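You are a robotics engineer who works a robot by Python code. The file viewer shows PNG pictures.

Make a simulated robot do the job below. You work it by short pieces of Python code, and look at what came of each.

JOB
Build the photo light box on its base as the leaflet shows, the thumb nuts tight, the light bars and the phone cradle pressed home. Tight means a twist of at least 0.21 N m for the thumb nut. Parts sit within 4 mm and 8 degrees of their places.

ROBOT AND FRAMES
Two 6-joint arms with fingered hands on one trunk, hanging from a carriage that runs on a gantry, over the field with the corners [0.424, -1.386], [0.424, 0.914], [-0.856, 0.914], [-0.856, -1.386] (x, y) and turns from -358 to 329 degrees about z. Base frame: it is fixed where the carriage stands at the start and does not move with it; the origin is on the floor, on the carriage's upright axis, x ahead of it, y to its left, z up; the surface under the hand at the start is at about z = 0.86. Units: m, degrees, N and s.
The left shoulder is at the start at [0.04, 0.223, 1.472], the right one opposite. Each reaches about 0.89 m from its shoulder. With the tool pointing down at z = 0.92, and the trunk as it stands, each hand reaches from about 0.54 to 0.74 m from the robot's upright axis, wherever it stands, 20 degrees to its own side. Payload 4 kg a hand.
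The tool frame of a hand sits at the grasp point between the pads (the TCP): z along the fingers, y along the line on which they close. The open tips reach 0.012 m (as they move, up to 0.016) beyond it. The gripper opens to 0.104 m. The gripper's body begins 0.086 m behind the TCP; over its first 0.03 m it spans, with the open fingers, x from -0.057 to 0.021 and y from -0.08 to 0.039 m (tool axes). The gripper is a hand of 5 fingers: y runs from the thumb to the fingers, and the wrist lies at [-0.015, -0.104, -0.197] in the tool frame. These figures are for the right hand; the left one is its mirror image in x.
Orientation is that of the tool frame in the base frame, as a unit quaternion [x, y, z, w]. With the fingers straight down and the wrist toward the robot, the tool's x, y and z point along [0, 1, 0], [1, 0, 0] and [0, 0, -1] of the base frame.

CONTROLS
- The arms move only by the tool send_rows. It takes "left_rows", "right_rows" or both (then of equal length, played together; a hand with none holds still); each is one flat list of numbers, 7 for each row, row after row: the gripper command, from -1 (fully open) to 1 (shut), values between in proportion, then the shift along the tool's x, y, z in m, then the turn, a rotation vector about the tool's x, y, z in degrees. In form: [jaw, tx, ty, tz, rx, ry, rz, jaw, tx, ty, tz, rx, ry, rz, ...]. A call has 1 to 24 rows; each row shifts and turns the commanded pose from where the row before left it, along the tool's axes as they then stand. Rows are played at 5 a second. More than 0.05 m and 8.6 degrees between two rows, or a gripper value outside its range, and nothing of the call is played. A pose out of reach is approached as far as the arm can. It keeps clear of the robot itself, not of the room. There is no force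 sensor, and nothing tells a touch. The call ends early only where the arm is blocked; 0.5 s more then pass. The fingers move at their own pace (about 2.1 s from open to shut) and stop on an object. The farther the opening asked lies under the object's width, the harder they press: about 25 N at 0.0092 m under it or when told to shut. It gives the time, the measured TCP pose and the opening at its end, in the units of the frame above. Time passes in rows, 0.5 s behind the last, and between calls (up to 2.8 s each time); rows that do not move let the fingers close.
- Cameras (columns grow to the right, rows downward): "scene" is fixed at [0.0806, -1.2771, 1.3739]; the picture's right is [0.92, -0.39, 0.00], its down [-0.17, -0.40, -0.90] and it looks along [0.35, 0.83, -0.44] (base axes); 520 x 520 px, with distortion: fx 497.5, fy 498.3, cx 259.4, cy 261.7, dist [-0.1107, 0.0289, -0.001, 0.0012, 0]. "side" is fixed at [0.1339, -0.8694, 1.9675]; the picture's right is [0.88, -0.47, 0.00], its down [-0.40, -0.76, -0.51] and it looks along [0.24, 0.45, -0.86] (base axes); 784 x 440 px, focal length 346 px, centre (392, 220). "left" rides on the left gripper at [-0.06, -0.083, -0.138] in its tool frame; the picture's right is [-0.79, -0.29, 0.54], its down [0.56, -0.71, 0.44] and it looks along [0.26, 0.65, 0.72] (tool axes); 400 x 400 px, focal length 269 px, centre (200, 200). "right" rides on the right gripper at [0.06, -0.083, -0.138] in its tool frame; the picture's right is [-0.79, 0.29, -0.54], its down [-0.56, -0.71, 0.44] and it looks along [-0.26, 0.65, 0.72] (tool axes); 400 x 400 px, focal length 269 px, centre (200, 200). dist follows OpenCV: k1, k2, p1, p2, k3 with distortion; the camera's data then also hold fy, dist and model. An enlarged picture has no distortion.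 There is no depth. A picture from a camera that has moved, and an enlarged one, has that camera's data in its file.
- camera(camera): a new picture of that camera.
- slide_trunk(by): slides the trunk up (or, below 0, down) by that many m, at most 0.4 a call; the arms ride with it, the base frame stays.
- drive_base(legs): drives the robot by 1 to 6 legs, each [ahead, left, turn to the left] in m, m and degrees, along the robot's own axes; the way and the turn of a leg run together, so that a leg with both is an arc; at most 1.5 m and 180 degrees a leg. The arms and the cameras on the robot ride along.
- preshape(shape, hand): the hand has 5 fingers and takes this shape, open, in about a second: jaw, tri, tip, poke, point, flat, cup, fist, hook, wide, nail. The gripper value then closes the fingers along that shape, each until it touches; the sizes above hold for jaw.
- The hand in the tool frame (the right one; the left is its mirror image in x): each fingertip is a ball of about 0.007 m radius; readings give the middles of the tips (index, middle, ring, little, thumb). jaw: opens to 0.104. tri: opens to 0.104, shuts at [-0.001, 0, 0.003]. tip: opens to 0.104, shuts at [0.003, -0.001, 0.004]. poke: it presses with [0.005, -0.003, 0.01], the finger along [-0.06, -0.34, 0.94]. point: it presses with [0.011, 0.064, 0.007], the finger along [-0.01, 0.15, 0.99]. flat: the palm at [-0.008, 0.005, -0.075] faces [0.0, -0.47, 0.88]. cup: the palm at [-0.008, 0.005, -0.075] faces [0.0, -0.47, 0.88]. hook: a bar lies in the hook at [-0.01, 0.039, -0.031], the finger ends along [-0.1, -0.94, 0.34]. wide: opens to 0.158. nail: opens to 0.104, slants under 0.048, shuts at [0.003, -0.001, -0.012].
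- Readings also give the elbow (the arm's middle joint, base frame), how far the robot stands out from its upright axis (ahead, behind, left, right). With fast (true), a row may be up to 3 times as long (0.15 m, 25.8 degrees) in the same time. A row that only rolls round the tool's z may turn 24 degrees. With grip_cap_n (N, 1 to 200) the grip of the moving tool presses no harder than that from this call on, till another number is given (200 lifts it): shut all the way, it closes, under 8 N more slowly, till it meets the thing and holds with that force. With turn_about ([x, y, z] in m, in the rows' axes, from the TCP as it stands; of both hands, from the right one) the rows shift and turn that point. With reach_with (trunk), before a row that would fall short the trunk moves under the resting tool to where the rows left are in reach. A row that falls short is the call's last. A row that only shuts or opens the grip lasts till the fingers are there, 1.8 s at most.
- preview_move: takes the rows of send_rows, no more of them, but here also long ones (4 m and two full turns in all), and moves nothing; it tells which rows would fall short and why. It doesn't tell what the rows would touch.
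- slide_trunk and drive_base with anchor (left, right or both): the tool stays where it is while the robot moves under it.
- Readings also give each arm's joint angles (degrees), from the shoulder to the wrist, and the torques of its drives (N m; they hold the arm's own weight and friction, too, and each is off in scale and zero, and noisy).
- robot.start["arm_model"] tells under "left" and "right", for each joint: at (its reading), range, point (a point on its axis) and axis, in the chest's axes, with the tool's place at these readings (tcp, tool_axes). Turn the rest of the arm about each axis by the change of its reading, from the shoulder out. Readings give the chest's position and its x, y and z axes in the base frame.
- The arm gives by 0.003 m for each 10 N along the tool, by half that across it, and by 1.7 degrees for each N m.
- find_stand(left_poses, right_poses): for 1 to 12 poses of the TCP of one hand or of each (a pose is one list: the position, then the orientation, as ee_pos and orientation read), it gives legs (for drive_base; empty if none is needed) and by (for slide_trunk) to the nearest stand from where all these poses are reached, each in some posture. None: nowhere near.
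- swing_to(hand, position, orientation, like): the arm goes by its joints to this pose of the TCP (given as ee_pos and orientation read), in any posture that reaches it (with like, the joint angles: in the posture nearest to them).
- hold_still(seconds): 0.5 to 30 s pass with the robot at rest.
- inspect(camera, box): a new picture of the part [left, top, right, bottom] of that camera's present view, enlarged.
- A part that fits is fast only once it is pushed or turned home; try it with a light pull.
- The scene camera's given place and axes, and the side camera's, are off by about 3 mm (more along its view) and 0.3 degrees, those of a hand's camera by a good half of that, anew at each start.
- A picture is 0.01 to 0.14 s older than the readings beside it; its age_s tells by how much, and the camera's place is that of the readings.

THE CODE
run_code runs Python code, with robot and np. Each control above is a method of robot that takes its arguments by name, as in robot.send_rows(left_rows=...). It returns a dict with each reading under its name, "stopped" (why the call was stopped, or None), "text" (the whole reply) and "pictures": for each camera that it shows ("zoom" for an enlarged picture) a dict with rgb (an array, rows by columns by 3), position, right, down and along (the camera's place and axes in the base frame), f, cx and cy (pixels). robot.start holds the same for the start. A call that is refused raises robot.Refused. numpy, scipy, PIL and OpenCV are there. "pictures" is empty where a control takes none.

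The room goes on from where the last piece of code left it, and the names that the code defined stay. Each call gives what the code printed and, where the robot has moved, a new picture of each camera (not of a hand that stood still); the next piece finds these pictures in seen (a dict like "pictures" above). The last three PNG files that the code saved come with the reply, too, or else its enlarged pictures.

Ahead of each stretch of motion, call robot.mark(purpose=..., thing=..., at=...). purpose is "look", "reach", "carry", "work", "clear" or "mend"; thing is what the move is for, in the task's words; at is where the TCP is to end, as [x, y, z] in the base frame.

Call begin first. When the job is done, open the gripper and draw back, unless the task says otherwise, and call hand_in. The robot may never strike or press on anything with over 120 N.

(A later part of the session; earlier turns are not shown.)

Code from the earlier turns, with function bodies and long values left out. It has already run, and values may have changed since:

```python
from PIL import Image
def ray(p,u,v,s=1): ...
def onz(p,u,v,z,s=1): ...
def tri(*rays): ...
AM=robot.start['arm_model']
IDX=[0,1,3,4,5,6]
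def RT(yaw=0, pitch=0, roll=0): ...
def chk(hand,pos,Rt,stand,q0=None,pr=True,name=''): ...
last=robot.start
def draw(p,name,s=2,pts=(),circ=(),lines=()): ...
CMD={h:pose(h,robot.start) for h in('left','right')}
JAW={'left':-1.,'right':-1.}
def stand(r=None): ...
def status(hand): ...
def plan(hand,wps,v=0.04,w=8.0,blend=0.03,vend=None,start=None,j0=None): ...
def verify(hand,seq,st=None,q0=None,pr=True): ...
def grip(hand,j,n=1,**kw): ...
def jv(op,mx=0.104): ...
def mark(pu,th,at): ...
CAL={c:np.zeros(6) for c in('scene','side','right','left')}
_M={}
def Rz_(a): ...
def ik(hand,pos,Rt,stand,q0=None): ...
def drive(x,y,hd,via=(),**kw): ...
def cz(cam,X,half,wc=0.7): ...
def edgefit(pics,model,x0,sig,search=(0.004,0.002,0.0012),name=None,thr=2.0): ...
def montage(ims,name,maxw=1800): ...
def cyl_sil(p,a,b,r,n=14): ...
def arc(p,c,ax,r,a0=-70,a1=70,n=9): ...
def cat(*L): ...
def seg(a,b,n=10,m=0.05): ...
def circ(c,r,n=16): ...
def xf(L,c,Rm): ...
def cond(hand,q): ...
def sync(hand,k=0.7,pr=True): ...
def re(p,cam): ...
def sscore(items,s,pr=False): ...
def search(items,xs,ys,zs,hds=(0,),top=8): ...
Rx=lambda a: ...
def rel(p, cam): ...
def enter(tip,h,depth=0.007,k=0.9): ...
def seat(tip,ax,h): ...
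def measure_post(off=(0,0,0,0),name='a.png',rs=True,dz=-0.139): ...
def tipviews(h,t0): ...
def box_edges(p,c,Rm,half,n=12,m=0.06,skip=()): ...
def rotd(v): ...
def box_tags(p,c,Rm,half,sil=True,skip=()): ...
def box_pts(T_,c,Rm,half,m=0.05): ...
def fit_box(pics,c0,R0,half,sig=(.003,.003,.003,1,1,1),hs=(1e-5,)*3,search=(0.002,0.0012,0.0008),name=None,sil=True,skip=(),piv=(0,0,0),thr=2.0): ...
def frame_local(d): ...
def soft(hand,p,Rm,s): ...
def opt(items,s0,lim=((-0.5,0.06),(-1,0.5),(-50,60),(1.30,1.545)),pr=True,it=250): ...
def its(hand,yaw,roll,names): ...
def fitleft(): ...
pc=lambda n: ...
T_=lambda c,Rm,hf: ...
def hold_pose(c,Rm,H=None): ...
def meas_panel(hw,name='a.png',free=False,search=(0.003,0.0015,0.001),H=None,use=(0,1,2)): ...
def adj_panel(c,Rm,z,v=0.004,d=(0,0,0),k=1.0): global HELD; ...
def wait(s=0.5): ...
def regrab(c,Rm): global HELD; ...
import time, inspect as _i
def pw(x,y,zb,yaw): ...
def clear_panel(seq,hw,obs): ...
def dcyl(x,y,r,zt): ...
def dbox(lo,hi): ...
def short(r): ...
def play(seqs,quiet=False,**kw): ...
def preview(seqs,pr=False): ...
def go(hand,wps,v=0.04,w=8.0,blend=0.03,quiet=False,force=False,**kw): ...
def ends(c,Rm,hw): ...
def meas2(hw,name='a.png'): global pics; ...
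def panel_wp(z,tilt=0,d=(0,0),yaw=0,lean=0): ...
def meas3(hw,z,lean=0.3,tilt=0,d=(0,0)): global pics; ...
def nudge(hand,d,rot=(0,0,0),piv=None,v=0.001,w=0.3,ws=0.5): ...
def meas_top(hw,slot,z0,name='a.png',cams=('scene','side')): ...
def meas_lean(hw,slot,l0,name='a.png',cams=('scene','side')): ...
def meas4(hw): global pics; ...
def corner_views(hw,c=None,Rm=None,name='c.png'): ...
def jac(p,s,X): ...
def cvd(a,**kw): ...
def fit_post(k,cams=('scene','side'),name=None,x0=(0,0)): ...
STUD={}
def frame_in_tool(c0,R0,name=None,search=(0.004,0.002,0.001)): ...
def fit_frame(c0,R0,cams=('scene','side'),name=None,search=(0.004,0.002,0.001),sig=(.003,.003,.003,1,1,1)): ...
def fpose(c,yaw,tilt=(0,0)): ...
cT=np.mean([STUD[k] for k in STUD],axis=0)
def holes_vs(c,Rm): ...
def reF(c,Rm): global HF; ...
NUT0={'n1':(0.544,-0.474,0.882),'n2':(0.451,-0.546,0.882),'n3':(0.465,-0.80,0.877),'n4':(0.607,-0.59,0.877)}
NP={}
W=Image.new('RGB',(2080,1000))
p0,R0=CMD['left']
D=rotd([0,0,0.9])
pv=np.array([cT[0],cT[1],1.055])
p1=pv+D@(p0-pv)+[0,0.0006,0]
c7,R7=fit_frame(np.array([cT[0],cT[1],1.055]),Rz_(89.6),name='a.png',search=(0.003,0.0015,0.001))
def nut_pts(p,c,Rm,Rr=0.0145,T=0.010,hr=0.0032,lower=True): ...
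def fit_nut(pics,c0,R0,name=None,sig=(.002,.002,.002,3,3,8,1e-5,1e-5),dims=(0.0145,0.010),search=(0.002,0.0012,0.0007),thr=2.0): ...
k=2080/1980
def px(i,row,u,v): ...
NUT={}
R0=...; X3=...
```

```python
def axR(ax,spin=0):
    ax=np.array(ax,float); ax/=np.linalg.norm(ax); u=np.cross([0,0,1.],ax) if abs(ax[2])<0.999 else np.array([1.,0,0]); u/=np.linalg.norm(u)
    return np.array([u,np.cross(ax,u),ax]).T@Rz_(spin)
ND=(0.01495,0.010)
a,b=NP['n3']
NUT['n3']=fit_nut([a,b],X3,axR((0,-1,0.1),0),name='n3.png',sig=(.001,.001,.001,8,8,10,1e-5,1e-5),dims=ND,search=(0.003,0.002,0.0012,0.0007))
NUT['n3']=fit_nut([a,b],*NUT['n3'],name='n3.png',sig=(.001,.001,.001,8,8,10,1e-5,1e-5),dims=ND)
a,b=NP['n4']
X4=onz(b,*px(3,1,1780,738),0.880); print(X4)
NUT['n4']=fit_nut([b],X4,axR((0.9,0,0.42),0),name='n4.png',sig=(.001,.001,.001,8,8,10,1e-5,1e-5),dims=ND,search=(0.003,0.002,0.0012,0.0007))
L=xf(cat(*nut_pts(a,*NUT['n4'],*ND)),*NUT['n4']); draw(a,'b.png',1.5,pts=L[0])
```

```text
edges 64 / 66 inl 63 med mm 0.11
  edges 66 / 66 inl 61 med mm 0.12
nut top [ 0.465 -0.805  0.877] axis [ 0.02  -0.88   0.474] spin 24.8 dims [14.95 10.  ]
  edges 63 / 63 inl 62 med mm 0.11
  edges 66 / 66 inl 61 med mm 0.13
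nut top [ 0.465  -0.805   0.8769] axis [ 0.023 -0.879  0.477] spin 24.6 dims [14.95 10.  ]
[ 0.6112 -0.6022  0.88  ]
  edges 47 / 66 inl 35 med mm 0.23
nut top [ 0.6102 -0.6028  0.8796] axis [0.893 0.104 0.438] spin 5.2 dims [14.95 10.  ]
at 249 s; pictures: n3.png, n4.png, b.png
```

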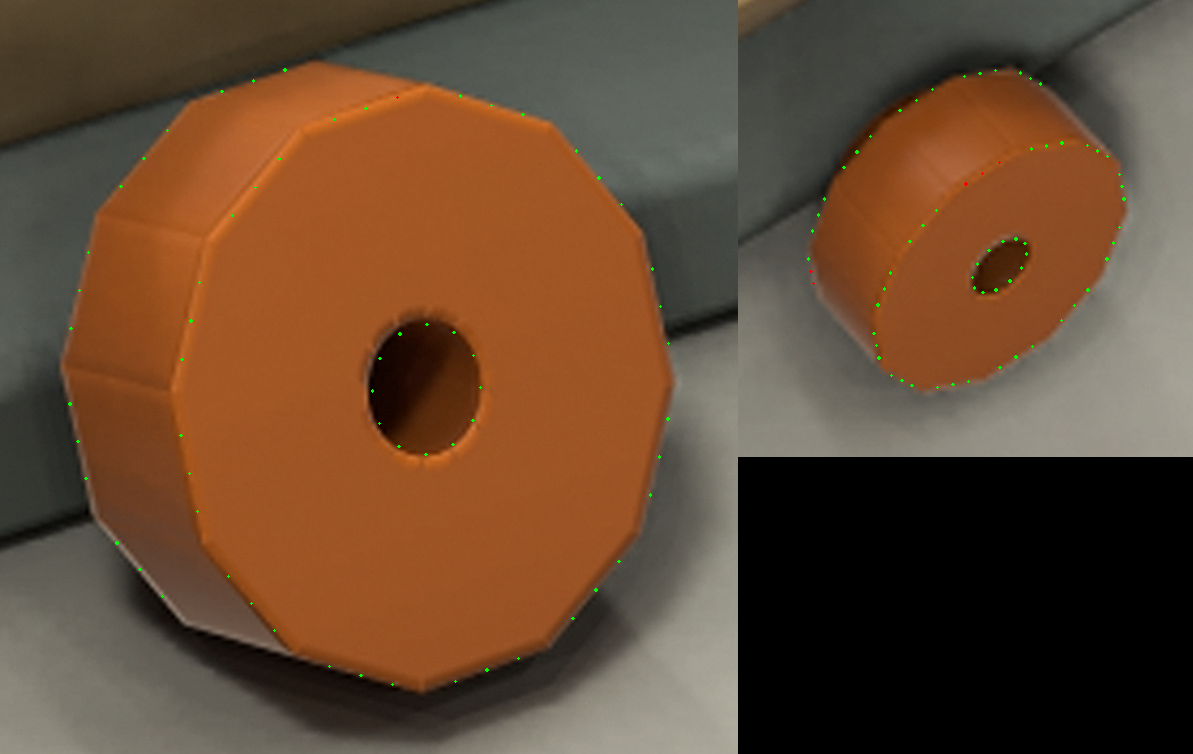

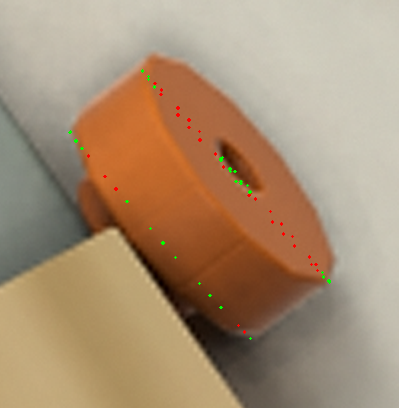

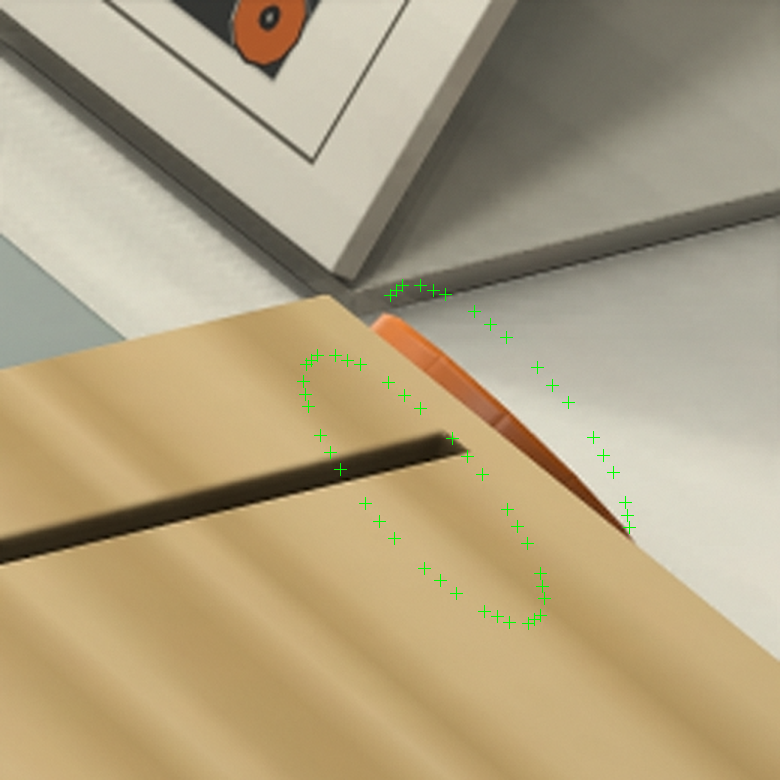

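```python
for sp in (0,15):
    c_,R_=fit_nut([b],onz(b,*px(3,1,1780,738),0.8785),axR((0.68,0.03,0.73),sp),name='n4.png',sig=(.001,.001,.0003,8,8,10,1e-5,1e-5),dims=ND,search=(0.003,0.002,0.0012,0.0007))
    c_,R_=fit_nut([b],c_,R_,name='n4.png',sig=(.001,.001,.0003,8,8,10,1e-5,1e-5),dims=ND)
    V=np.array([c_+R_@[0.015*np.cos(t),0.015*np.sin(t),-0.01] for t in np.radians(np.arange(12)*30)]); print('lowest',V[:,2].min())
NUT['n4']=(c_,R_)
L=xf(cat(*nut_pts(a,*NUT['n4'],*ND)),*NUT['n4']); draw(a,'b.png',1.5,pts=L[0])
```

```text
edges 66 / 66 inl 63 med mm 0.09
nut top [ 0.6117 -0.6021  0.8785] axis [ 0.768 -0.003  0.641] spin 2.2 dims [14.95 10.  ]
  edges 66 / 66 inl 63 med mm 0.09
nut top [ 0.6117 -0.6021  0.8785] axis [ 0.768 -0.003  0.641] spin 2.3 dims [14.95 10.  ]
lowest 0.8605818288059681
  edges 65 / 66 inl 60 med mm 0.09
nut top [ 0.6117 -0.6021  0.8785] axis [ 0.766 -0.008  0.643] spin 16.5 dims [14.95 10.  ]
  edges 66 / 66 inl 63 med mm 0.09
nut top [ 0.6117 -0.602   0.8785] axis [ 0.768 -0.007  0.64 ] spin 21.9 dims [14.95 10.  ]
lowest 0.8605913942065935
at 249 s; pictures: n4.png, b.png
```

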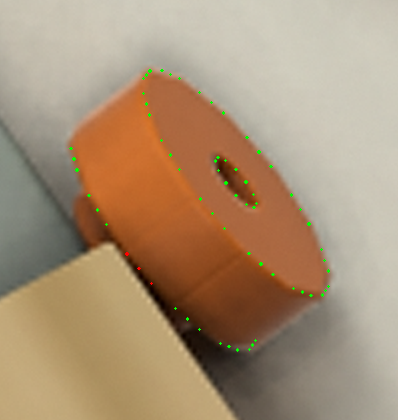

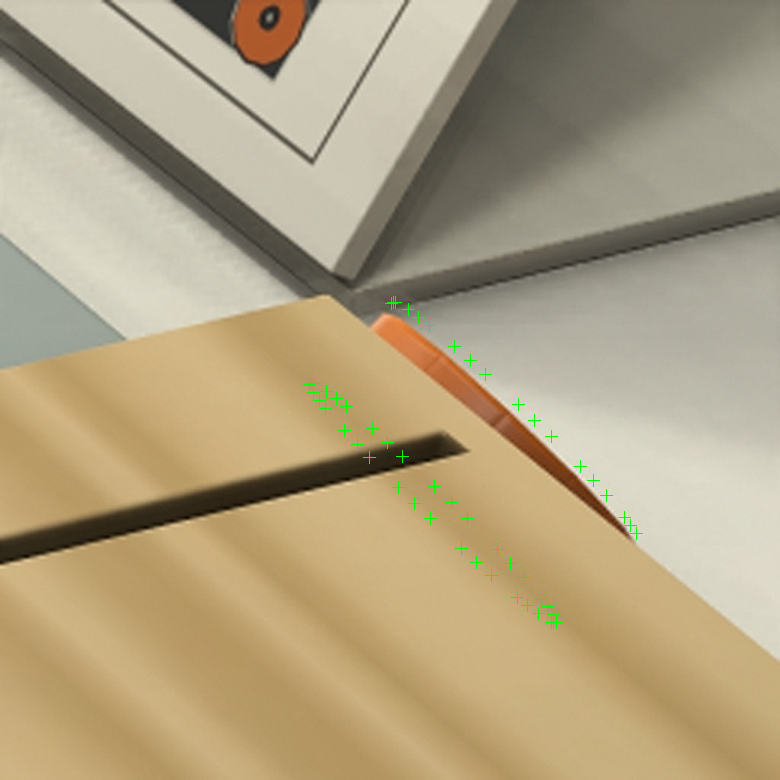

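```python
NUT['n4']=(np.array([0.6124,-0.6017,0.8768]),NUT['n4'][1])
print(AM['right']['range'])
def yawrange(hand,X,s,y0,step=5,mgm=5,cm=0.11):
    out=[]
    for sg in(-1,1):
        q,e,pts=ik(hand,X,RT(y0),s); y=y0
        if e>0.01: return None
        while abs(y-y0)<170:
            q1,e,pts=ik(hand,X,RT(y+sg*step),s,q); rg=_M[hand][7]; mg=min(min(q1[k]-rg[k,0],rg[k,1]-q1[k]) for k in IDX)
            if e>0.01 or mg<mgm or cond(hand,q1)<cm or (q1[3]>120 and q1[1]<15) or abs(q1-q).max()>3.5*step: break
            q=q1; y+=sg*step
        out.append(y)
    return out
t0=time.time()
for zc in(1.5,1.40):
    print('chest',zc)
    for ah in(0.45,0.52,0.59,0.66):
        print(ah,[ (rt,yawrange('right',np.array([ah,-rt,1.075]),(0,0,0,zc),30)) for rt in(0.12,0.18,0.24,0.30,0.36)])
print(time.time()-t0)
```

```text
[[-66.0, 170.0], [-23.0, 147.0], [0.0, 0.0], [2.0, 144.0], [-164.0, 164.0], [-115.0, 115.0], [-172.0, 172.0]]
chest 1.5
0.45 [(0.12, None), (0.18, [15, 80]), (0.24, [30, 85]), (0.3, [15, 90]), (0.36, [-100, 95])]
0.52 [(0.12, [30, 90]), (0.18, [0, 90]), (0.24, [-55, 90]), (0.3, [-105, 90]), (0.36, [-110, 90])]
0.59 [(0.12, [20, 115]), (0.18, [-15, 115]), (0.24, [-125, 110]), (0.3, [-130, 100]), (0.36, [-125, 85])]
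0.66 [(0.12, [0, 75]), (0.18, [-80, 75]), (0.24, [-85, 70]), (0.3, [-90, 60]), (0.36, [-90, 50])]
chest 1.4
0.45 [(0.12, None), (0.18, [30, 30]), (0.24, [30, 30]), (0.3, [10, 85]), (0.36, [-20, 90])]
0.52 [(0.12, [30, 30]), (0.18, [10, 55]), (0.24, [-30, 70]), (0.3, [-85, 75]), (0.36, [-80, 80])]
0.59 [(0.12, [30, 80]), (0.18, [-5, 75]), (0.24, [-90, 75]), (0.3, [-95, 75]), (0.36, [-95, 80])]
0.66 [(0.12, [10, 90]), (0.18, [-30, 90]), (0.24, [-100, 85]), (0.3, [-105, 75]), (0.36, [-105, 65])]
2.9728450775146484
at 249 s; pictures: none, as the robot has not moved
```

```python
print({k:np.round(v,4) for k,v in CAL.items()})
def spheres(hand,p,Rm,s,q0=None):
    q,e,pts=ik(hand,p,Rm,s,q0); m=np.array([1 if hand=='right' else -1,1,1]); S=[]
    for t in np.linspace(0,1,8): S.append((pts[1]+(pts[3]-pts[1])*t,0.062,'upper'))
    for t in np.linspace(0,1,10): S.append((pts[3]+(pts[5]-pts[3])*t,0.055 if t<0.35 else 0.043,'fore'))
    S.append((pts[5],0.05,'wrist'))
    for a,r,n in [((-0.015,-0.08,-0.155),0.04,'wrist'),((-0.015,-0.055,-0.115),0.04,'palm'),((0.06,-0.083,-0.138),0.025,'cam'),((-0.002,-0.005,-0.085),0.025,'palm'),((-0.035,-0.005,-0.085),0.025,'palm'),((0.01,0.027,-0.065),0.013,'kn'),((-0.045,0.025,-0.065),0.013,'kn'),((-0.043,0.02,-0.045),0.011,'kn'),((-0.026,0.02,-0.04),0.011,'kn'),((0,-0.052,-0.06),0.02,'thumb')]:
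        S.append((p+Rm@(np.array(a)*m),r,n))
    return q,e,S
ENV={'box':dbox((0.186,-0.493,0.86),(0.416,-0.229,1.082)),'shelf':dbox((0.49,-1.0,1.345),(0.9,0.25,1.8)),'rack':dbox((.377,-.776,.86),(.587,-.607,.8997)),'table':dbox((0.165,-1.13,0.80),(0.9,0.28,0.871)),
     'leaf':lambda P_:np.hypot(np.maximum((0.628-P_[:,0])*0.82+(P_[:,2]-0.862)*0.57,0),np.maximum(np.maximum(-0.56-P_[:,1],P_[:,1]+0.12),0))}
def clear(hand,seq,s=None,q0=None,pr=True):
    s=s or stand(); w={}; q=q0; wm=999; wc=9; we=0
    for it in seq:
        q,e,S=spheres(hand,np.array(it[0]),it[1],s,q); C=np.array([a[0] for a in S]); r=np.array([a[1] for a in S])
        rg=_M[hand][7]; wm=min(wm,min(min(q[k]-rg[k,0],rg[k,1]-q[k]) for k in IDX)); wc=min(wc,cond(hand,q)); we=max(we,e)
        for k,f in ENV.items():
            d=f(C)-r; i=d.argmin()
            if k not in w or d[i]<w[k][0]: w[k]=(float(d[i]),S[i][2])
    if pr: print('  clear',{k:(round(v[0]*1e3),v[1]) for k,v in w.items() if v[0]<0.08},'mg',round(wm),'cond',round(wc,2),'e',round(we,3),'q',np.round(q[IDX]).astype(int))
    return min(v[0] for v in w.values()),wm,wc,we
for s in [(-0.11,-0.19,0,1.499),(-0.08,-0.2,0,1.499),(-0.13,-0.3,12,1.499),(-0.08,-0.36,20,1.499)]:
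    print(s,yawrange('right',STUD['hBR']+[0,0,0.01],s,30))
    for nm in('n1','n2'):
        for y in(30,60):
            print(nm,y,end=''); clear('right',[(NUT[nm][0]-[0,0,0.003],RT(y))],s)
```

```text
{'scene': array([-0.002 ,  0.0004, -0.0027,  0.0035,  0.0024, -0.0012]), 'side': array([ 0.0003, -0.0017, -0.0036, -0.0023,  0.002 , -0.0017]), 'right': array([-0.0007, -0.0013,  0.0013,  0.0001, -0.0002, -0.0011]), 'left': array([ 0.0001,  0.0015, -0.0014, -0.0021,  0.0001, -0.0003])}
(-0.11, -0.19, 0, 1.499) [-105, 90]
n1 30  clear {'box': (-1, 'wrist'), 'table': (41, 'kn'), 'leaf': (62, 'kn')} mg -1 cond 0.09 e 0.279 q [ 55   6   1  42 -32 -64]
n1 60  clear {'box': (17, 'cam'), 'rack': (79, 'thumb'), 'table': (41, 'kn'), 'leaf': (56, 'kn')} mg 18 cond 0.01 e 0.758 q [ 48   8  20  43 -60 -85]
n2 30  clear {'box': (16, 'cam'), 'rack': (34, 'kn'), 'table': (41, 'kn')} mg 38 cond 0.2 e 0.0 q [ 25  15  51  44 -51 -53]
n2 60  clear {'box': (35, 'kn'), 'rack': (27, 'thumb'), 'table': (41, 'kn')} mg 34 cond 0.1 e 0.157 q [ 35  17  36  53 -67 -88]
(-0.08, -0.2, 0, 1.499) [-100, 90]
n1 30  clear {'box': (3, 'cam'), 'table': (41, 'kn'), 'leaf': (62, 'kn')} mg 15 cond 0.0 e 0.002 q [ 46   6  17  41 -37 -61]
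n1 60  clear {'box': (17, 'cam'), 'rack': (79, 'thumb'), 'table': (41, 'kn'), 'leaf': (56, 'kn')} mg 24 cond 0.05 e 0.445 q [ 44   8  26  44 -61 -83]
n2 30  clear {'box': (16, 'cam'), 'rack': (34, 'kn'), 'table': (41, 'kn')} mg 38 cond 0.27 e 0.0 q [ 17  15  63  42 -53 -48]
n2 60  clear {'box': (35, 'kn'), 'rack': (27, 'thumb'), 'table': (41, 'kn')} mg 38 cond 0.13 e 0.0 q [ 31  17  40  54 -67 -87]
(-0.13, -0.3, 12, 1.499) [-90, 100]
n1 30  clear {'box': (3, 'cam'), 'table': (41, 'kn'), 'leaf': (62, 'kn')} mg 28 cond 0.09 e 0.0 q [ 38   7  30  31 -36 -41]
n1 60  clear {'box': (17, 'cam'), 'rack': (79, 'thumb'), 'table': (41, 'kn'), 'leaf': (56, 'kn')} mg 15 cond 0.01 e 0.396 q [ 47  11  17  48 -51 -80]
n2 30  clear {'box': (16, 'cam'), 'rack': (34, 'kn'), 'table': (41, 'kn')} mg 38 cond 0.3 e 0.0 q [ 11  15  69  34 -48 -32]
n2 60  clear {'box': (35, 'kn'), 'rack': (27, 'thumb'), 'table': (41, 'kn')} mg 42 cond 0.21 e 0.0 q [ 22  19  55  54 -62 -71]
(-0.08, -0.36, 20, 1.499) [30, 30]
n1 30  clear {'box': (3, 'cam'), 'table': (41, 'kn'), 'leaf': (62, 'kn')} mg 31 cond 0.32 e 0.0 q [ 15   8  65  19 -44 -19]
n1 60  clear {'box': (17, 'cam'), 'rack': (79, 'thumb'), 'table': (41, 'kn'), 'leaf': (56, 'kn')} mg 36 cond 0.23 e 0.0 q [ 23  13  55  45 -56 -60]
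n2 30  clear {'box': (16, 'cam'), 'rack': (34, 'kn'), 'table': (41, 'kn')} mg 38 cond 0.36 e 0.0 q [ -5  15  87  25 -45 -15]
n2 60  clear {'box': (35, 'kn'), 'rack': (27, 'thumb'), 'table': (41, 'kn')} mg 45 cond 0.33 e 0.0 q [  0  22  81  52 -57 -54]
at 249 s; pictures: none, as the robot has not moved
```

```python
def relp(s,ah,lf,z,yaw): return Rz_(s[2])@np.array([ah,lf,0])+[s[0],s[1],z],RT(s[2]+yaw)
def carry_to(sT,p,R,s0=None):
    s0=s0 or stand(); D=Rz_(s0[2]-sT[2]); return D@(np.array(p)-[sT[0],sT[1],sT[3] if len(sT)>3 else s0[3]])+[s0[0],s0[1],s0[3]],D@R
sA=(-0.16,-0.26,8,1.499); s0=stand()
print(yawrange('right',STUD['hBR']+[0,0,0.01],sA,30)); clear('right',[(NUT['n2'][0],RT(48))],sA)
p0,R0=CMD['left']; JAW['left']
wl=[(p0+[0,0,0.045],None,jv(0.068),0.015),relp(s0,0.42,0.36,1.08,10)+(jv(0.05),),relp(s0,0.14,0.39,0.96,20)]
seqL=plan('left',wl,v=0.035,w=6,blend=0.04,j0=jv(0.068)); verify('left',seqL)
pr_,Rr_=carry_to(sA,(0.43,-0.60,0.965),RT(48))
seqR=plan('right',[relp(s0,0.36,-0.40,0.96,10),(pr_,Rr_,jv(0.044))],v=0.03,w=6,blend=0.06); verify('right',seqR)
seqR=[(CMD['right'][0],CMD['right'][1],JAW['right'])]*3+seqR
r=preview({'left':seqL,'right':seqR},True); print(pr_,len(seqL),len(seqR))
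q=np.array(last['left_joint angles'])
for p_,R,j in seqL[::2]:
    q,e,mg=chk('left',p_,R,stand(),q)
```

```text
[-100, 100]
  clear {'box': (40, 'kn'), 'rack': (32, 'thumb'), 'table': (44, 'kn')} mg 36 cond 0.12 e 0.0 q [ 33  17  38  51 -55 -71]
verify left rows 18 margin 2.0 err 0.0 min|q6| 28 max step 9 end q [-64.  29.   0. 116. -33. -28.  76.]
verify right rows 13 margin 17.3 err 0.0 min|q6| 34 max step 10 end q [ 20.  27.   0.  68.  55. -67. -56.]
every row is in reach
left fingertips at the last pose, as now bent (base frame): [[-0.175, -0.243, 0.958], [-0.179, -0.225, 0.958], [-0.218, -0.218, 1.028], [-0.225, -0.203, 1.032], [-0.238, -0.251, 0.959]]
right fingertips at the last pose, as now bent (base frame): [[0.144, -1.058, 0.961], [0.154, -1.073, 0.961], [0.132, -1.109, 1.021], [0.138, -1.123, 1.027], [0.095, -1.103, 0.962]]
[ 0.1217 -1.0846  0.9651] 18 16
          l e=0.000 mg=  29 [ 16   6  94   3 -71   6] elbow [-0.2  -0.38  1.18] wr [ 0.11 -0.34  1.26]
          l e=0.000 mg=  29 [ 17   6  98   3 -76   6] elbow [-0.19 -0.38  1.18] wr [ 0.11 -0.34  1.29]
          l e=0.000 mg=  33 [  9  10 109   5 -79  10] elbow [-0.24 -0.35  1.17] wr [ 0.06 -0.33  1.29]
          l e=0.000 mg=  25 [ -2  16 119   8 -79  16] elbow [-0.3  -0.31  1.17] wr [-0.   -0.31  1.28]
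          l e=0.000 mg=  18 [-16  23 126   8 -73  25] elbow [-0.37 -0.26  1.19] wr [-0.06 -0.29  1.27]
          l e=0.000 mg=  15 [-30  27 129   4 -64  33] elbow [-0.43 -0.24  1.22] wr [-0.12 -0.28  1.24]
          l e=0.000 mg=  15 [-43  30 129  -3 -53  43] elbow [-0.49 -0.22  1.26] wr [-0.18 -0.28  1.22]
          l e=0.000 mg=  12 [-54  30 125 -13 -41  54] elbow [-0.53 -0.22  1.3 ] wr [-0.24 -0.27  1.19]
          l e=0.000 mg=   4 [-62  29 118 -28 -30  70] elbow [-0.56 -0.22  1.33] wr [-0.3  -0.26  1.16]
at 249 s; pictures: scene, side
```

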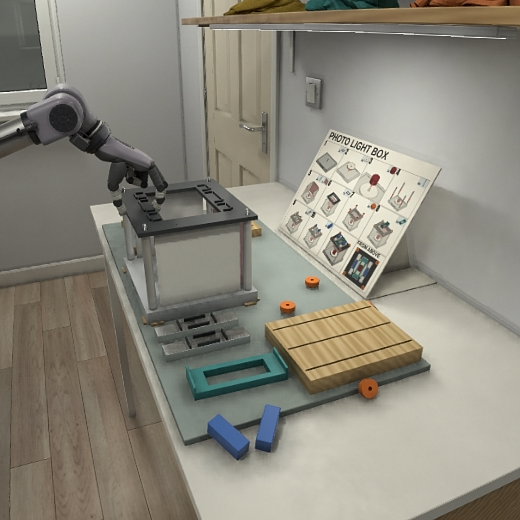

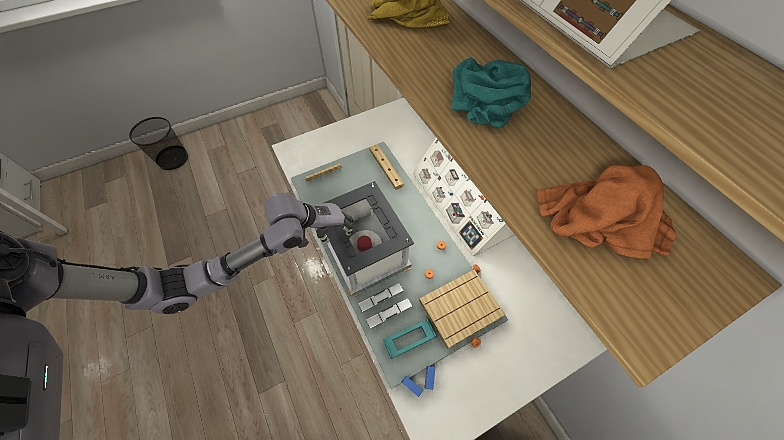

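```python
sA=(-0.148,-0.268,9,1.499); print(yawrange('right',STUD['hBR']+[0,0,0.01],sA,30)); clear('right',[(NUT['n2'][0],RT(48))],sA)
p0,R0=CMD['left']
mark('clear','top frame',p0+[0,0,0.045])
grip('left',jv(0.068),1,quiet=True,grip_cap_n=200)
wl=[(p0+[0,0,0.045],None,jv(0.068),0.015),relp(s0,0.42,0.36,1.08,5)+(jv(0.05),),relp(s0,0.19,0.39,0.955,5)]
seqL=plan('left',wl,v=0.035,w=6,blend=0.04)
pr_,Rr_=carry_to(sA,(0.43,-0.60,0.965),RT(48))
seqR=plan('right',[relp(s0,0.36,-0.40,0.96,10),(pr_,Rr_,jv(0.044))],v=0.03,w=6,blend=0.06)
seqR=[(CMD['right'][0],CMD['right'][1],JAW['right'])]*3+seqR
r=preview({'left':seqL,'right':seqR}); assert r['text'].startswith('every'),r['text']
play({'left':seqL,'right':seqR})
mark('reach','thumb nut',NUT['n2'][0])
drive(*sA[:3])
cFr,RFr=fit_frame(np.array([cT[0],cT[1],1.055]),Rz_(90),name='a.png',search=(0.003,0.0015,0.001)); holes_vs(cFr,RFr); print(cFr)
```

```text
[-95, 100]
  clear {'box': (40, 'kn'), 'rack': (32, 'thumb'), 'table': (44, 'kn')} mg 41 cond 0.18 e 0.0 q [ 26  18  49  50 -56 -65]
left pos [-0.1586 -0.2486  0.9548] err mm [-0.1  1.7 -0.2] rot err [-0.24  0.08 -0.51] open 0.0502 | stop None t 254.4
  q [-57.2, 34.3, 0.0, 116.5, -10.5, -24.9, 47.5] tq [-4.17, 5.04, -1.67, 7.94, -0.76, 0.27, 0.06] chest [-0.3794, -0.6235, 1.4991]
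right pos [ 0.1038 -1.083   0.9658] err mm [-0.1 -0.4  0.7] rot err [ 0.26 -0.01  0.21] open 0.0434 | stop None t 254.4
  q [15.5, 28.3, 0.0, 73.6, 56.0, -66.6, -52.7] tq [12.51, 9.05, 0.36, 7.22, -0.3, 0.48, 0.05] chest [-0.3794, -0.6235, 1.4991]
stand [-0.1487 -0.2723  8.7078  1.4976] [[0.9885, 0.1514, 0.0001], [-0.1514, 0.9885, 0.0001], [-0.0001, -0.0001, 1.0]] [-0.1474, -0.2726, 8.6]
left pos [-0.0198  0.1448  0.9555] err mm [0.2 2.9 1.9] rot err [-0.17 -0.01 -0.64] open 0.0502 | stop None t 257.1
  q [-57.2, 34.4, 0.0, 116.6, -10.3, -25.0, 47.4] tq [-3.94, 4.0, -0.84, 7.38, -0.76, 0.38, 0.08] chest [-0.1487, -0.2723, 1.4976]
right pos [ 0.4278 -0.606   0.9651] err mm [0.1 1.2 1.5] rot err [ 0.1  -0.04  0.09] open 0.0432 | stop None t 257.1
  q [15.5, 28.3, 0.0, 73.7, 55.8, -66.5, -52.5] tq [12.85, 9.47, 0.34, 7.0, -0.2, 0.44, 0.01] chest [-0.1487, -0.2723, 1.4976]
  edges 114 / 176 inl 104 med mm 0.07
  edges 173 / 176 inl 140 med mm 0.09
hFL [ -1.5  -0.7 -18.2]  hBL [ -1.9   2.3 -18. ]  hFR [  1.9  -1.  -17.8]  hBR [  1.6   1.8 -17.6]  rot [-0.02 -0.04  0.91]
[ 0.3031 -0.3608  1.055 ]
at 257 s; pictures: scene, right, left, side, a.png
```

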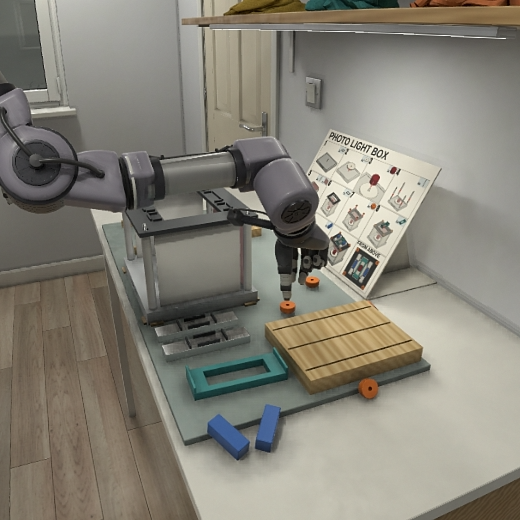

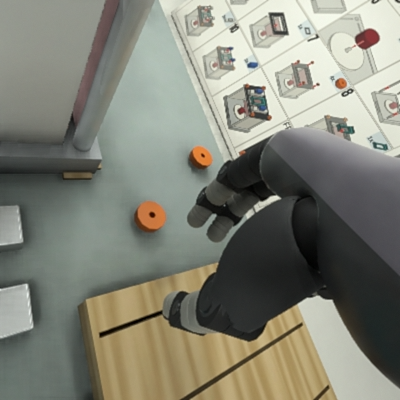

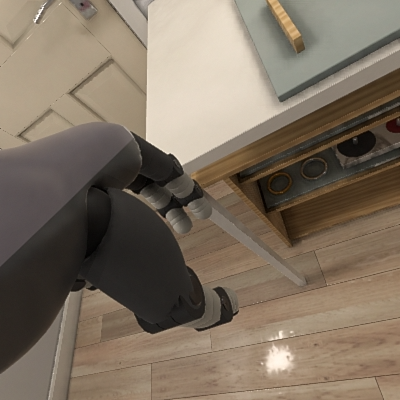

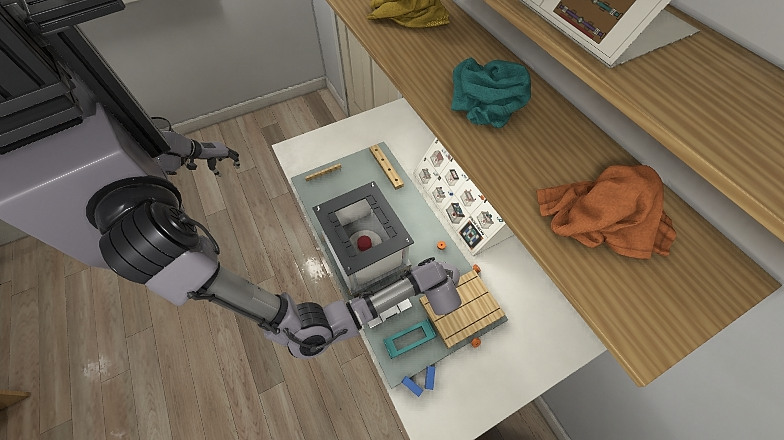

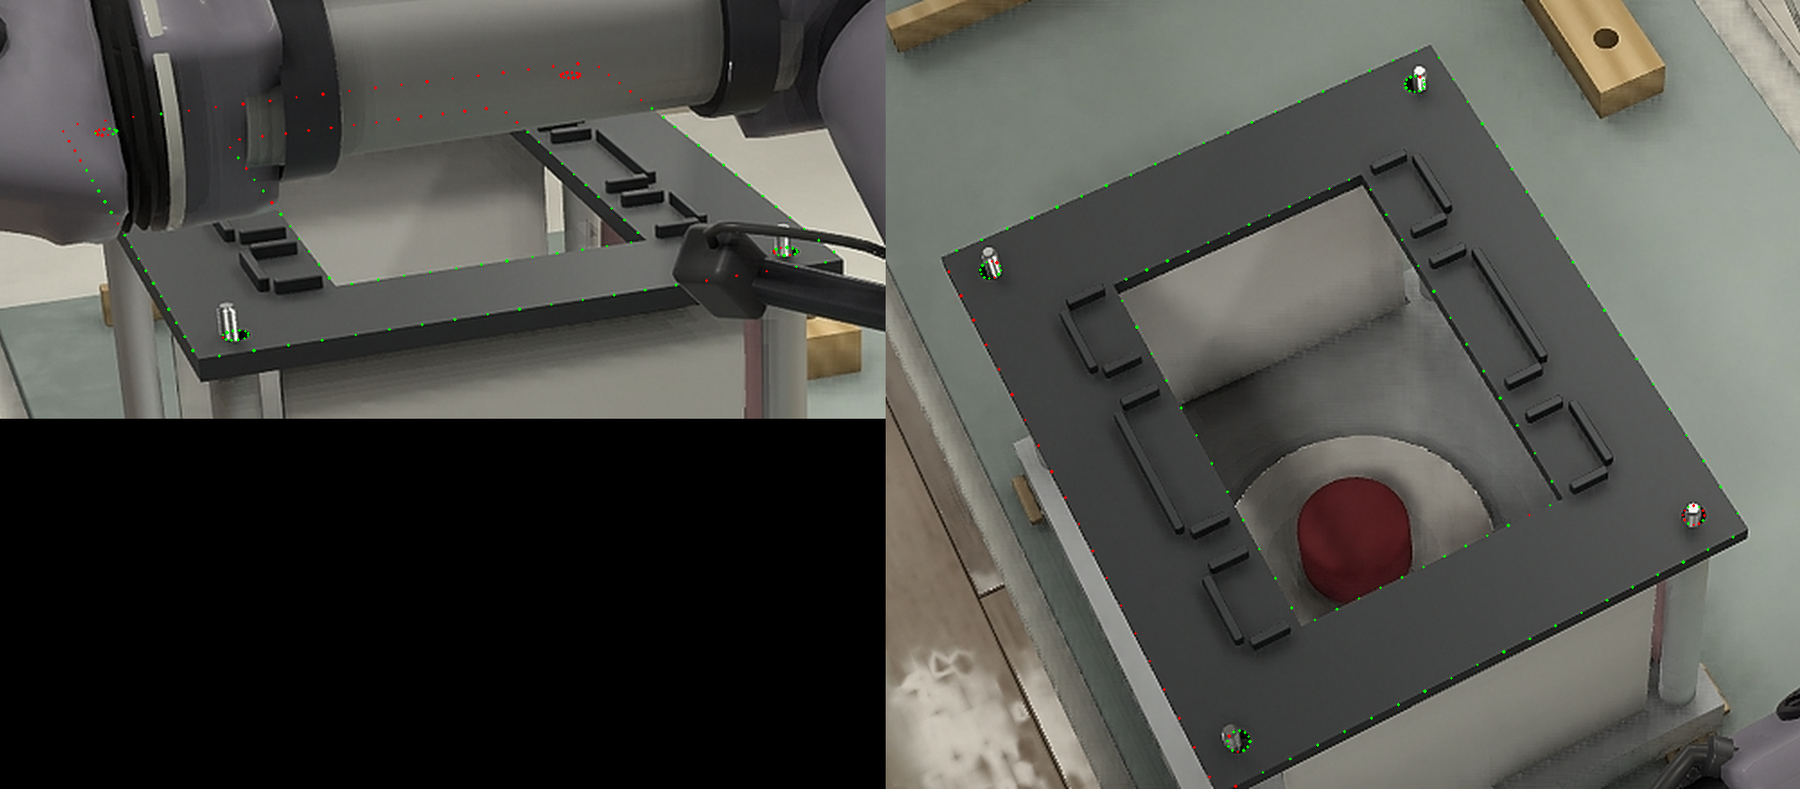

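```python
sync('right',0.5)
NO=np.array([-0.001,0.001,0])
def nut_in_tool(hand,c0,R0,name=None,search=(0.003,0.0015,0.0008),sig=(.003,.003,.003,1,1,3,1e-5,1e-5),half=60):
    f=cz(hand,c0,half,1.0); c,Rm=fit_nut([f],c0,R0,name=name,sig=sig,dims=ND,search=search); p_,R_=CMD[hand]
    print('nut top in tool mm',np.round(R_.T@(c-p_)*1e3,1),'axis in tool',np.round(R_.T@Rm[:,2],3)); return c,Rm
cN,RN=NUT['n2']; Rg=RT(48.1); g=cN-Rg@NO
go('right',[(g+[-0.003,-0.008,0.045],Rg,None),(g+[0,0,0.014],Rg,jv(0.042),0.012)],v=0.03,blend=0.02); wait(0.5)
c,Rm=nut_in_tool('right',cN,RN,'a.png'); print(last['right_fingertips'])
```

```text
sync right [[0.1, 1.2, 1.5], [0.8, 0.7, 1.8], [0.7, 0.9, 2.6]] [ 0.15 -0.01  0.07]
verify right rows 6 margin 40.5 err 0.0 min|q6| 59 max step 5 end q [ 24.  17.   0.  55.  48. -59. -61.]
right pos [ 0.4511 -0.5437  0.9022] err mm [-0.1  1.2  1.9] rot err [0.3  0.13 0.21] open 0.0436 | stop None t 258.7
  q [24.0, 17.6, 0.0, 55.3, 48.7, -59.2, -61.1] tq [14.95, 6.31, 0.27, 7.48, -0.25, 0.27, 0.05] chest [-0.1486, -0.2718, 1.4976]
  edges 62 / 63 inl 59 med mm 0.07
nut top [ 0.4527 -0.546   0.8847] axis [0.001 0.008 1.   ] spin 3.6 dims [14.95 10.  ]
nut top in tool mm [-1.8  0.1 15.5] axis in tool [ 0.005  0.007 -1.   ]
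[[0.0075, 0.0289, 0.0038], [-0.0097, 0.0283, 0.0044], [-0.0259, -0.0073, -0.0553], [-0.0425, -0.0097, -0.0624], [-0.0004, -0.0282, 0.0024]]
at 259 s; pictures: scene, right, side, a.png
```

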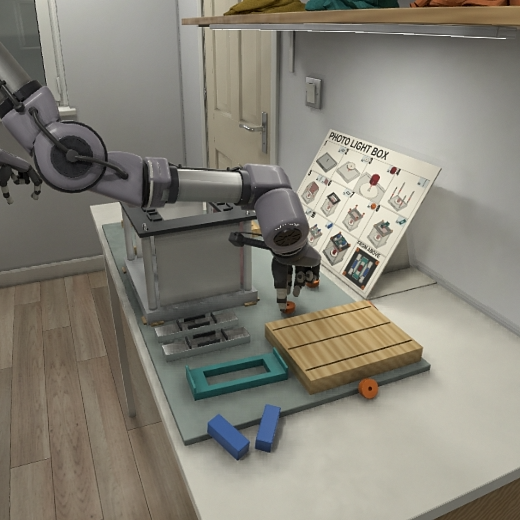

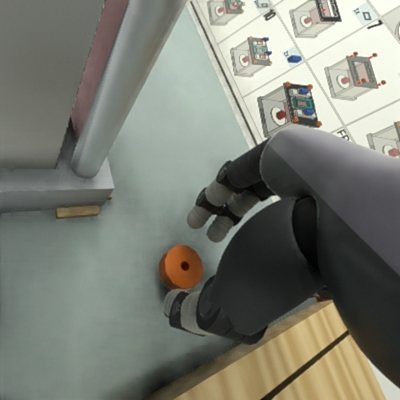

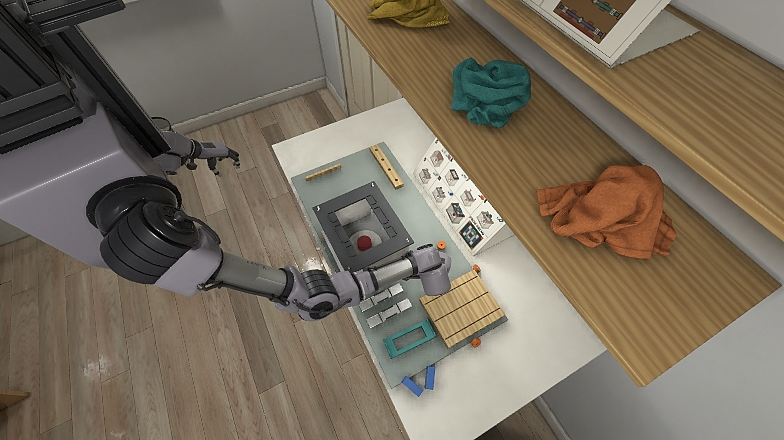

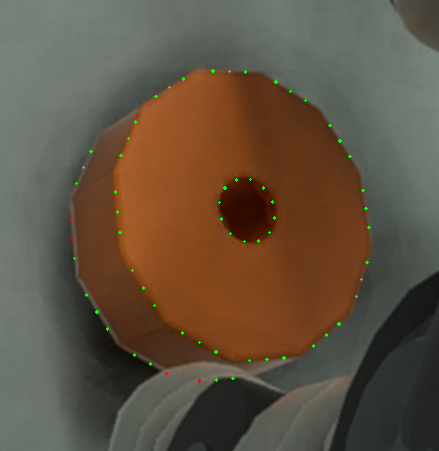

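```python
p0,R0=CMD['right']; d=R0.T@(c-p0)-(NO+[0,0,-0.001])
go('right',[(p0+R0@d,R0,jv(0.038))],v=0.006,quiet=True)
grip('right',jv(0.018),2,grip_cap_n=14); print(last['right_fingertips'])
c,Rm=nut_in_tool('right',c,Rm,'a.png')
```

```text
right pos [ 0.4511 -0.5439  0.8856] err mm [-0.1  2.2  1.9] rot err [0.3  0.13 0.21] open 0.0242 | stop None t 261.9
  q [26.3, 17.0, 0.0, 48.7, 50.0, -56.4, -65.2] tq [15.74, 6.2, 0.15, 7.06, -0.13, 0.24, 0.01] chest [-0.1485, -0.2719, 1.4976]
[[0.0076, 0.0178, 0.0045], [-0.0099, 0.0195, 0.0048], [-0.026, -0.0073, -0.062], [-0.0415, -0.0093, -0.0668], [-0.0001, -0.0192, 0.0031]]
  edges 54 / 63 inl 51 med mm 0.09
nut top [ 0.455  -0.5461  0.885 ] axis [0.007 0.022 1.   ] spin 2.5 dims [14.95 10.  ]
nut top in tool mm [-2.8  2.5 -1.2] axis in tool [ 0.01   0.021 -1.   ]
at 262 s; pictures: scene, right, side, a.png
```

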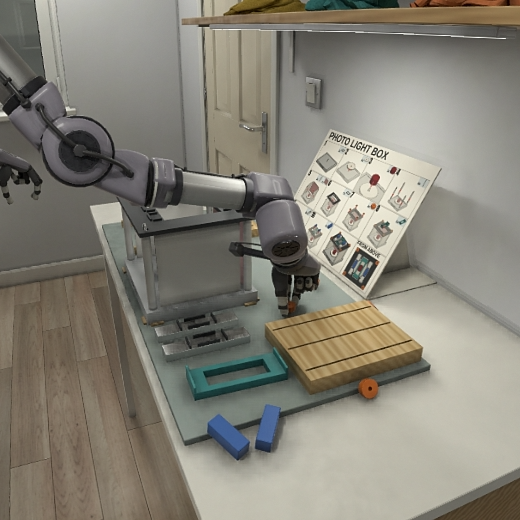

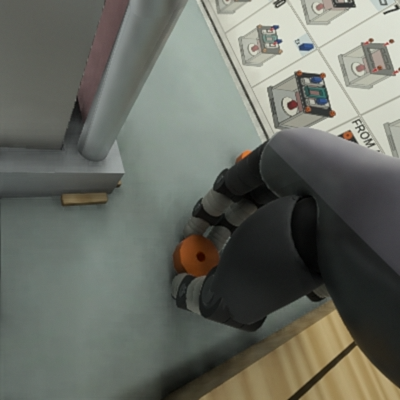

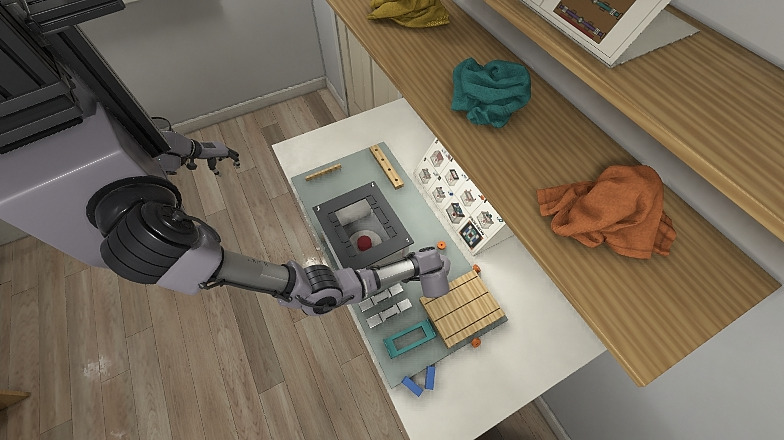

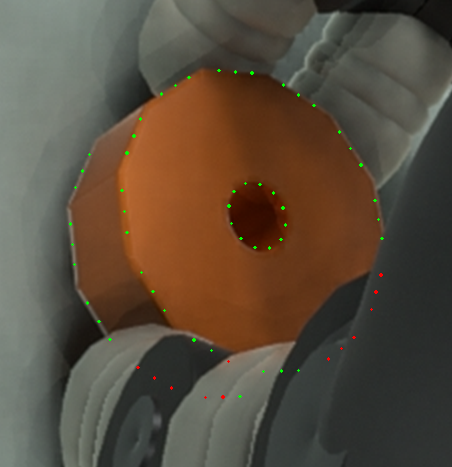

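```python
p0,R0=CMD['right']; HN=(R0.T@(c-p0),R0.T@Rm); NO=np.array([-0.0026,0.0022,0])
def npose(top,yaw,H=None):
    H=H or HN; Rh=RT(yaw); return np.array(top)-Rh@H[0],Rh
S=STUD['hBR']+[0.0008,0.0008,0]
mark('carry','thumb nut',S+[0,0,0.014])
wps=[(p0+[0.002,-0.004,0.03],None,None,0.015),(p0+[0.0,-0.006,0.20],RT(40)),npose(S+[0.004,-0.004,0.045],18)+(None,0.025),npose(S+[0,0,0.015+0.018],18)+(None,0.01)]
seq=plan('right',wps,v=0.035,blend=0.025); clear('right',seq,q0=np.array(last['right_joint angles']))
print([np.round(s[0],3).tolist() for s in seq])
go('right',wps,v=0.035,blend=0.025); wait(0.5)
p0,R0=CMD['right']; c,Rm=nut_in_tool('right',p0+R0@HN[0],R0@HN[1],'a.png')
f=cz('right',S+[0,0,0.005],60,1.0); ps=cz('scene',S+[0,0,0.015],20); pd=cz('side',S+[0,0,0.015],12)
montage([draw(f,None,1.5,pts=[S]),draw(ps,None,1.15,pts=[S]),draw(pd,None,1.36,pts=[S]).crop((230,0,830,600))],'b.png')
```

```text
clear {'box': (41, 'kn'), 'rack': (35, 'thumb'), 'table': (49, 'kn')} mg 29 cond 0.2 e 0.0 q [  9   6 113  11 -84  -6]
[[0.452, -0.547, 0.891], [0.453, -0.549, 0.905], [0.453, -0.55, 0.928], [0.453, -0.551, 0.962], [0.452, -0.551, 0.995], [0.452, -0.551, 1.029], [0.451, -0.552, 1.063], [0.443, -0.54, 1.087], [0.43, -0.521, 1.094], [0.416, -0.502, 1.1], [0.403, -0.482, 1.107], [0.397, -0.475, 1.101], [0.396, -0.473, 1.096]]
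verify right rows 13 margin 29.3 err 0.0 min|q6| 57 max step 9 end q [  9.   6.   0. 113.  11. -84.  -6.]
right pos [ 0.3963 -0.4716  1.0975] err mm [0.8 1.9 1.1] rot err [0.13 0.19 0.23] open 0.0235 | stop None t 265.0
  q [8.9, 6.2, 0.0, 112.4, 11.4, -84.4, -5.7] tq [12.0, 2.94, 0.25, 7.53, -0.59, 0.61, -0.05] chest [-0.1485, -0.2719, 1.4976]
  edges 57 / 63 inl 51 med mm 0.07
nut top [ 0.399  -0.4751  1.0975] axis [0.003 0.023 1.   ] spin 1.7 dims [14.95 10.  ]
nut top in tool mm [-2.6  2.9 -1.1] axis in tool [ 0.021  0.009 -1.   ]
at 266 s; pictures: scene, right, side, a.png, b.png
```

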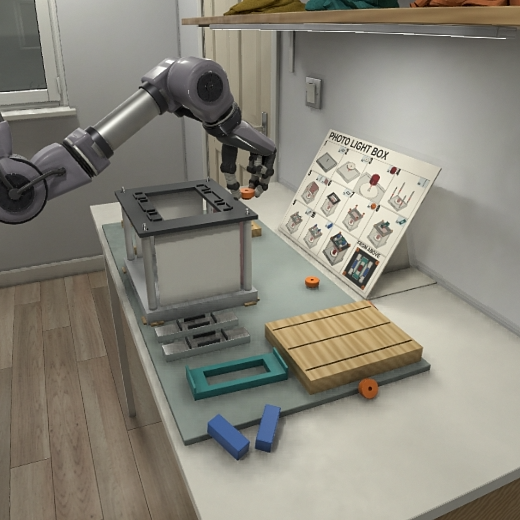

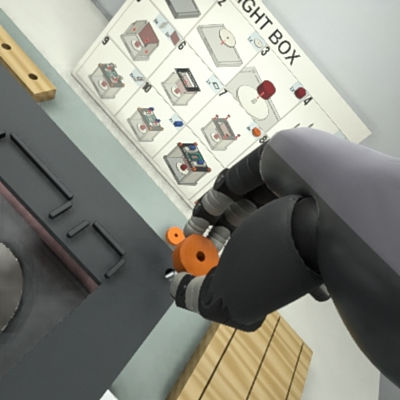

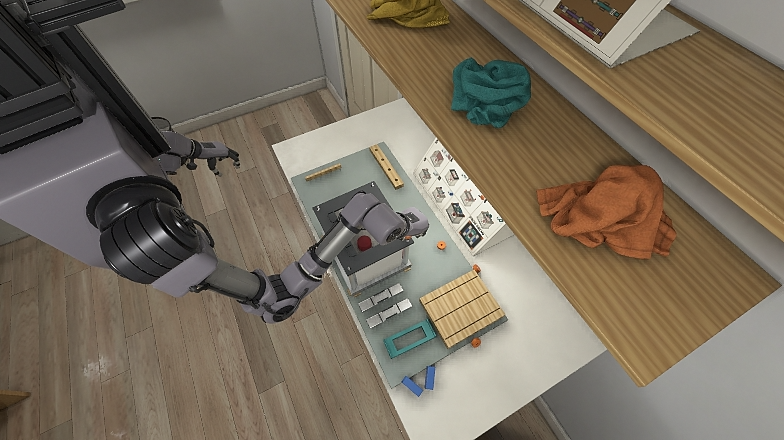

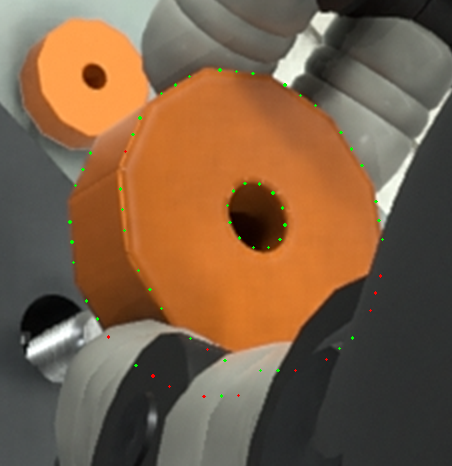

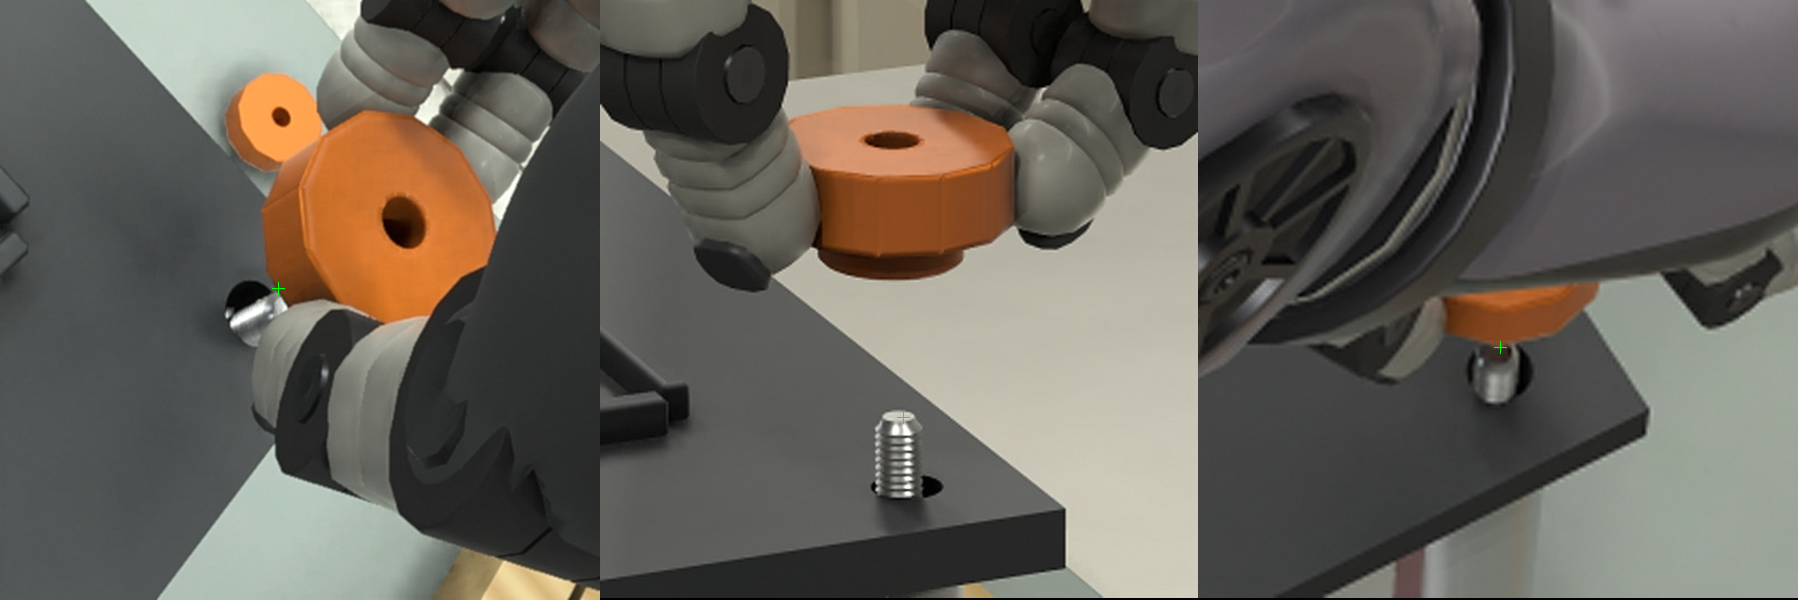

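```python
def fit_ns(S,c0,R0,hand='right',cams=('scene','side','hand'),name='a.png',search=(0.002,0.0012,0.0007),stud=True,sigS=0.001):
    pics=[]
    for cm in cams:
        p=cz(hand if cm=='hand' else cm,(c0+S)/2,{'scene':18,'side':12,'hand':70}[cm],0.6); p['isH']=cm=='hand'; pics.append(p)
    base={id(p):cat(*nut_pts(p,c0,R0,*ND)) for p in pics}
    def model(x,p):
        o=x[8:11]*p['isH']; Rm=R0@rotd(x[3:6]); c=c0+x[:3]+o; Ls=[xf(base[id(p)],c,Rm)]
        if p['position'][2]<1.5 and not p['isH']: Ls.append(arc(p,c-Rm[:,2]*0.015,Rm[:,2],0.009,-60,60,7))
        if stud:
            s=S+[x[6],x[7],0]+o; Ls.append(cyl_sil(p,s-[0,0,0.0088],s-[0,0,0.0025],0.00285,9))
            if not p['isH']: Ls.append(arc(p,s-[0,0,0.0098],np.array([0,0,1.]),0.0027,-50,50,4))
        return cat(*Ls)
    x=edgefit(pics,model,np.zeros(11),[.002,.002,.002,1,1,2,sigS,sigS,.0015,.0015,.0015],search=search,name=name)
    c=c0+x[:3]; Rm=R0@rotd(x[3:6]); s=S+[x[6],x[7],0]; bot=c-Rm[:,2]*0.015
    print('nut top',np.round(c,4),'axis',np.round(Rm[:,2],3),'stud',np.round(s,4),'| bottom - stud top mm',np.round((bot-s)*1e3,2),'cam',np.round(x[8:]*1e3,1),'spin',round(np.degrees(np.arctan2(Rm[1,0],Rm[0,0]))%30,1))
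    return c,Rm,s
c,Rm,S=fit_ns(S+[-0.0008,0,0],c+[0,0.001,0.001],Rm)
```

```text
edges 87 / 95 inl 83 med mm 0.1
  edges 63 / 88 inl 58 med mm 0.19
  edges 71 / 81 inl 64 med mm 0.09
nut top [ 0.3988 -0.4726  1.0994] axis [0.017 0.006 1.   ] stud [ 0.3981 -0.4757  1.0646] | bottom - stud top mm [ 0.45  3.01 19.73] cam [-0.  -1.2 -0.4] spin 1.4
at 266 s; pictures: a.png
```

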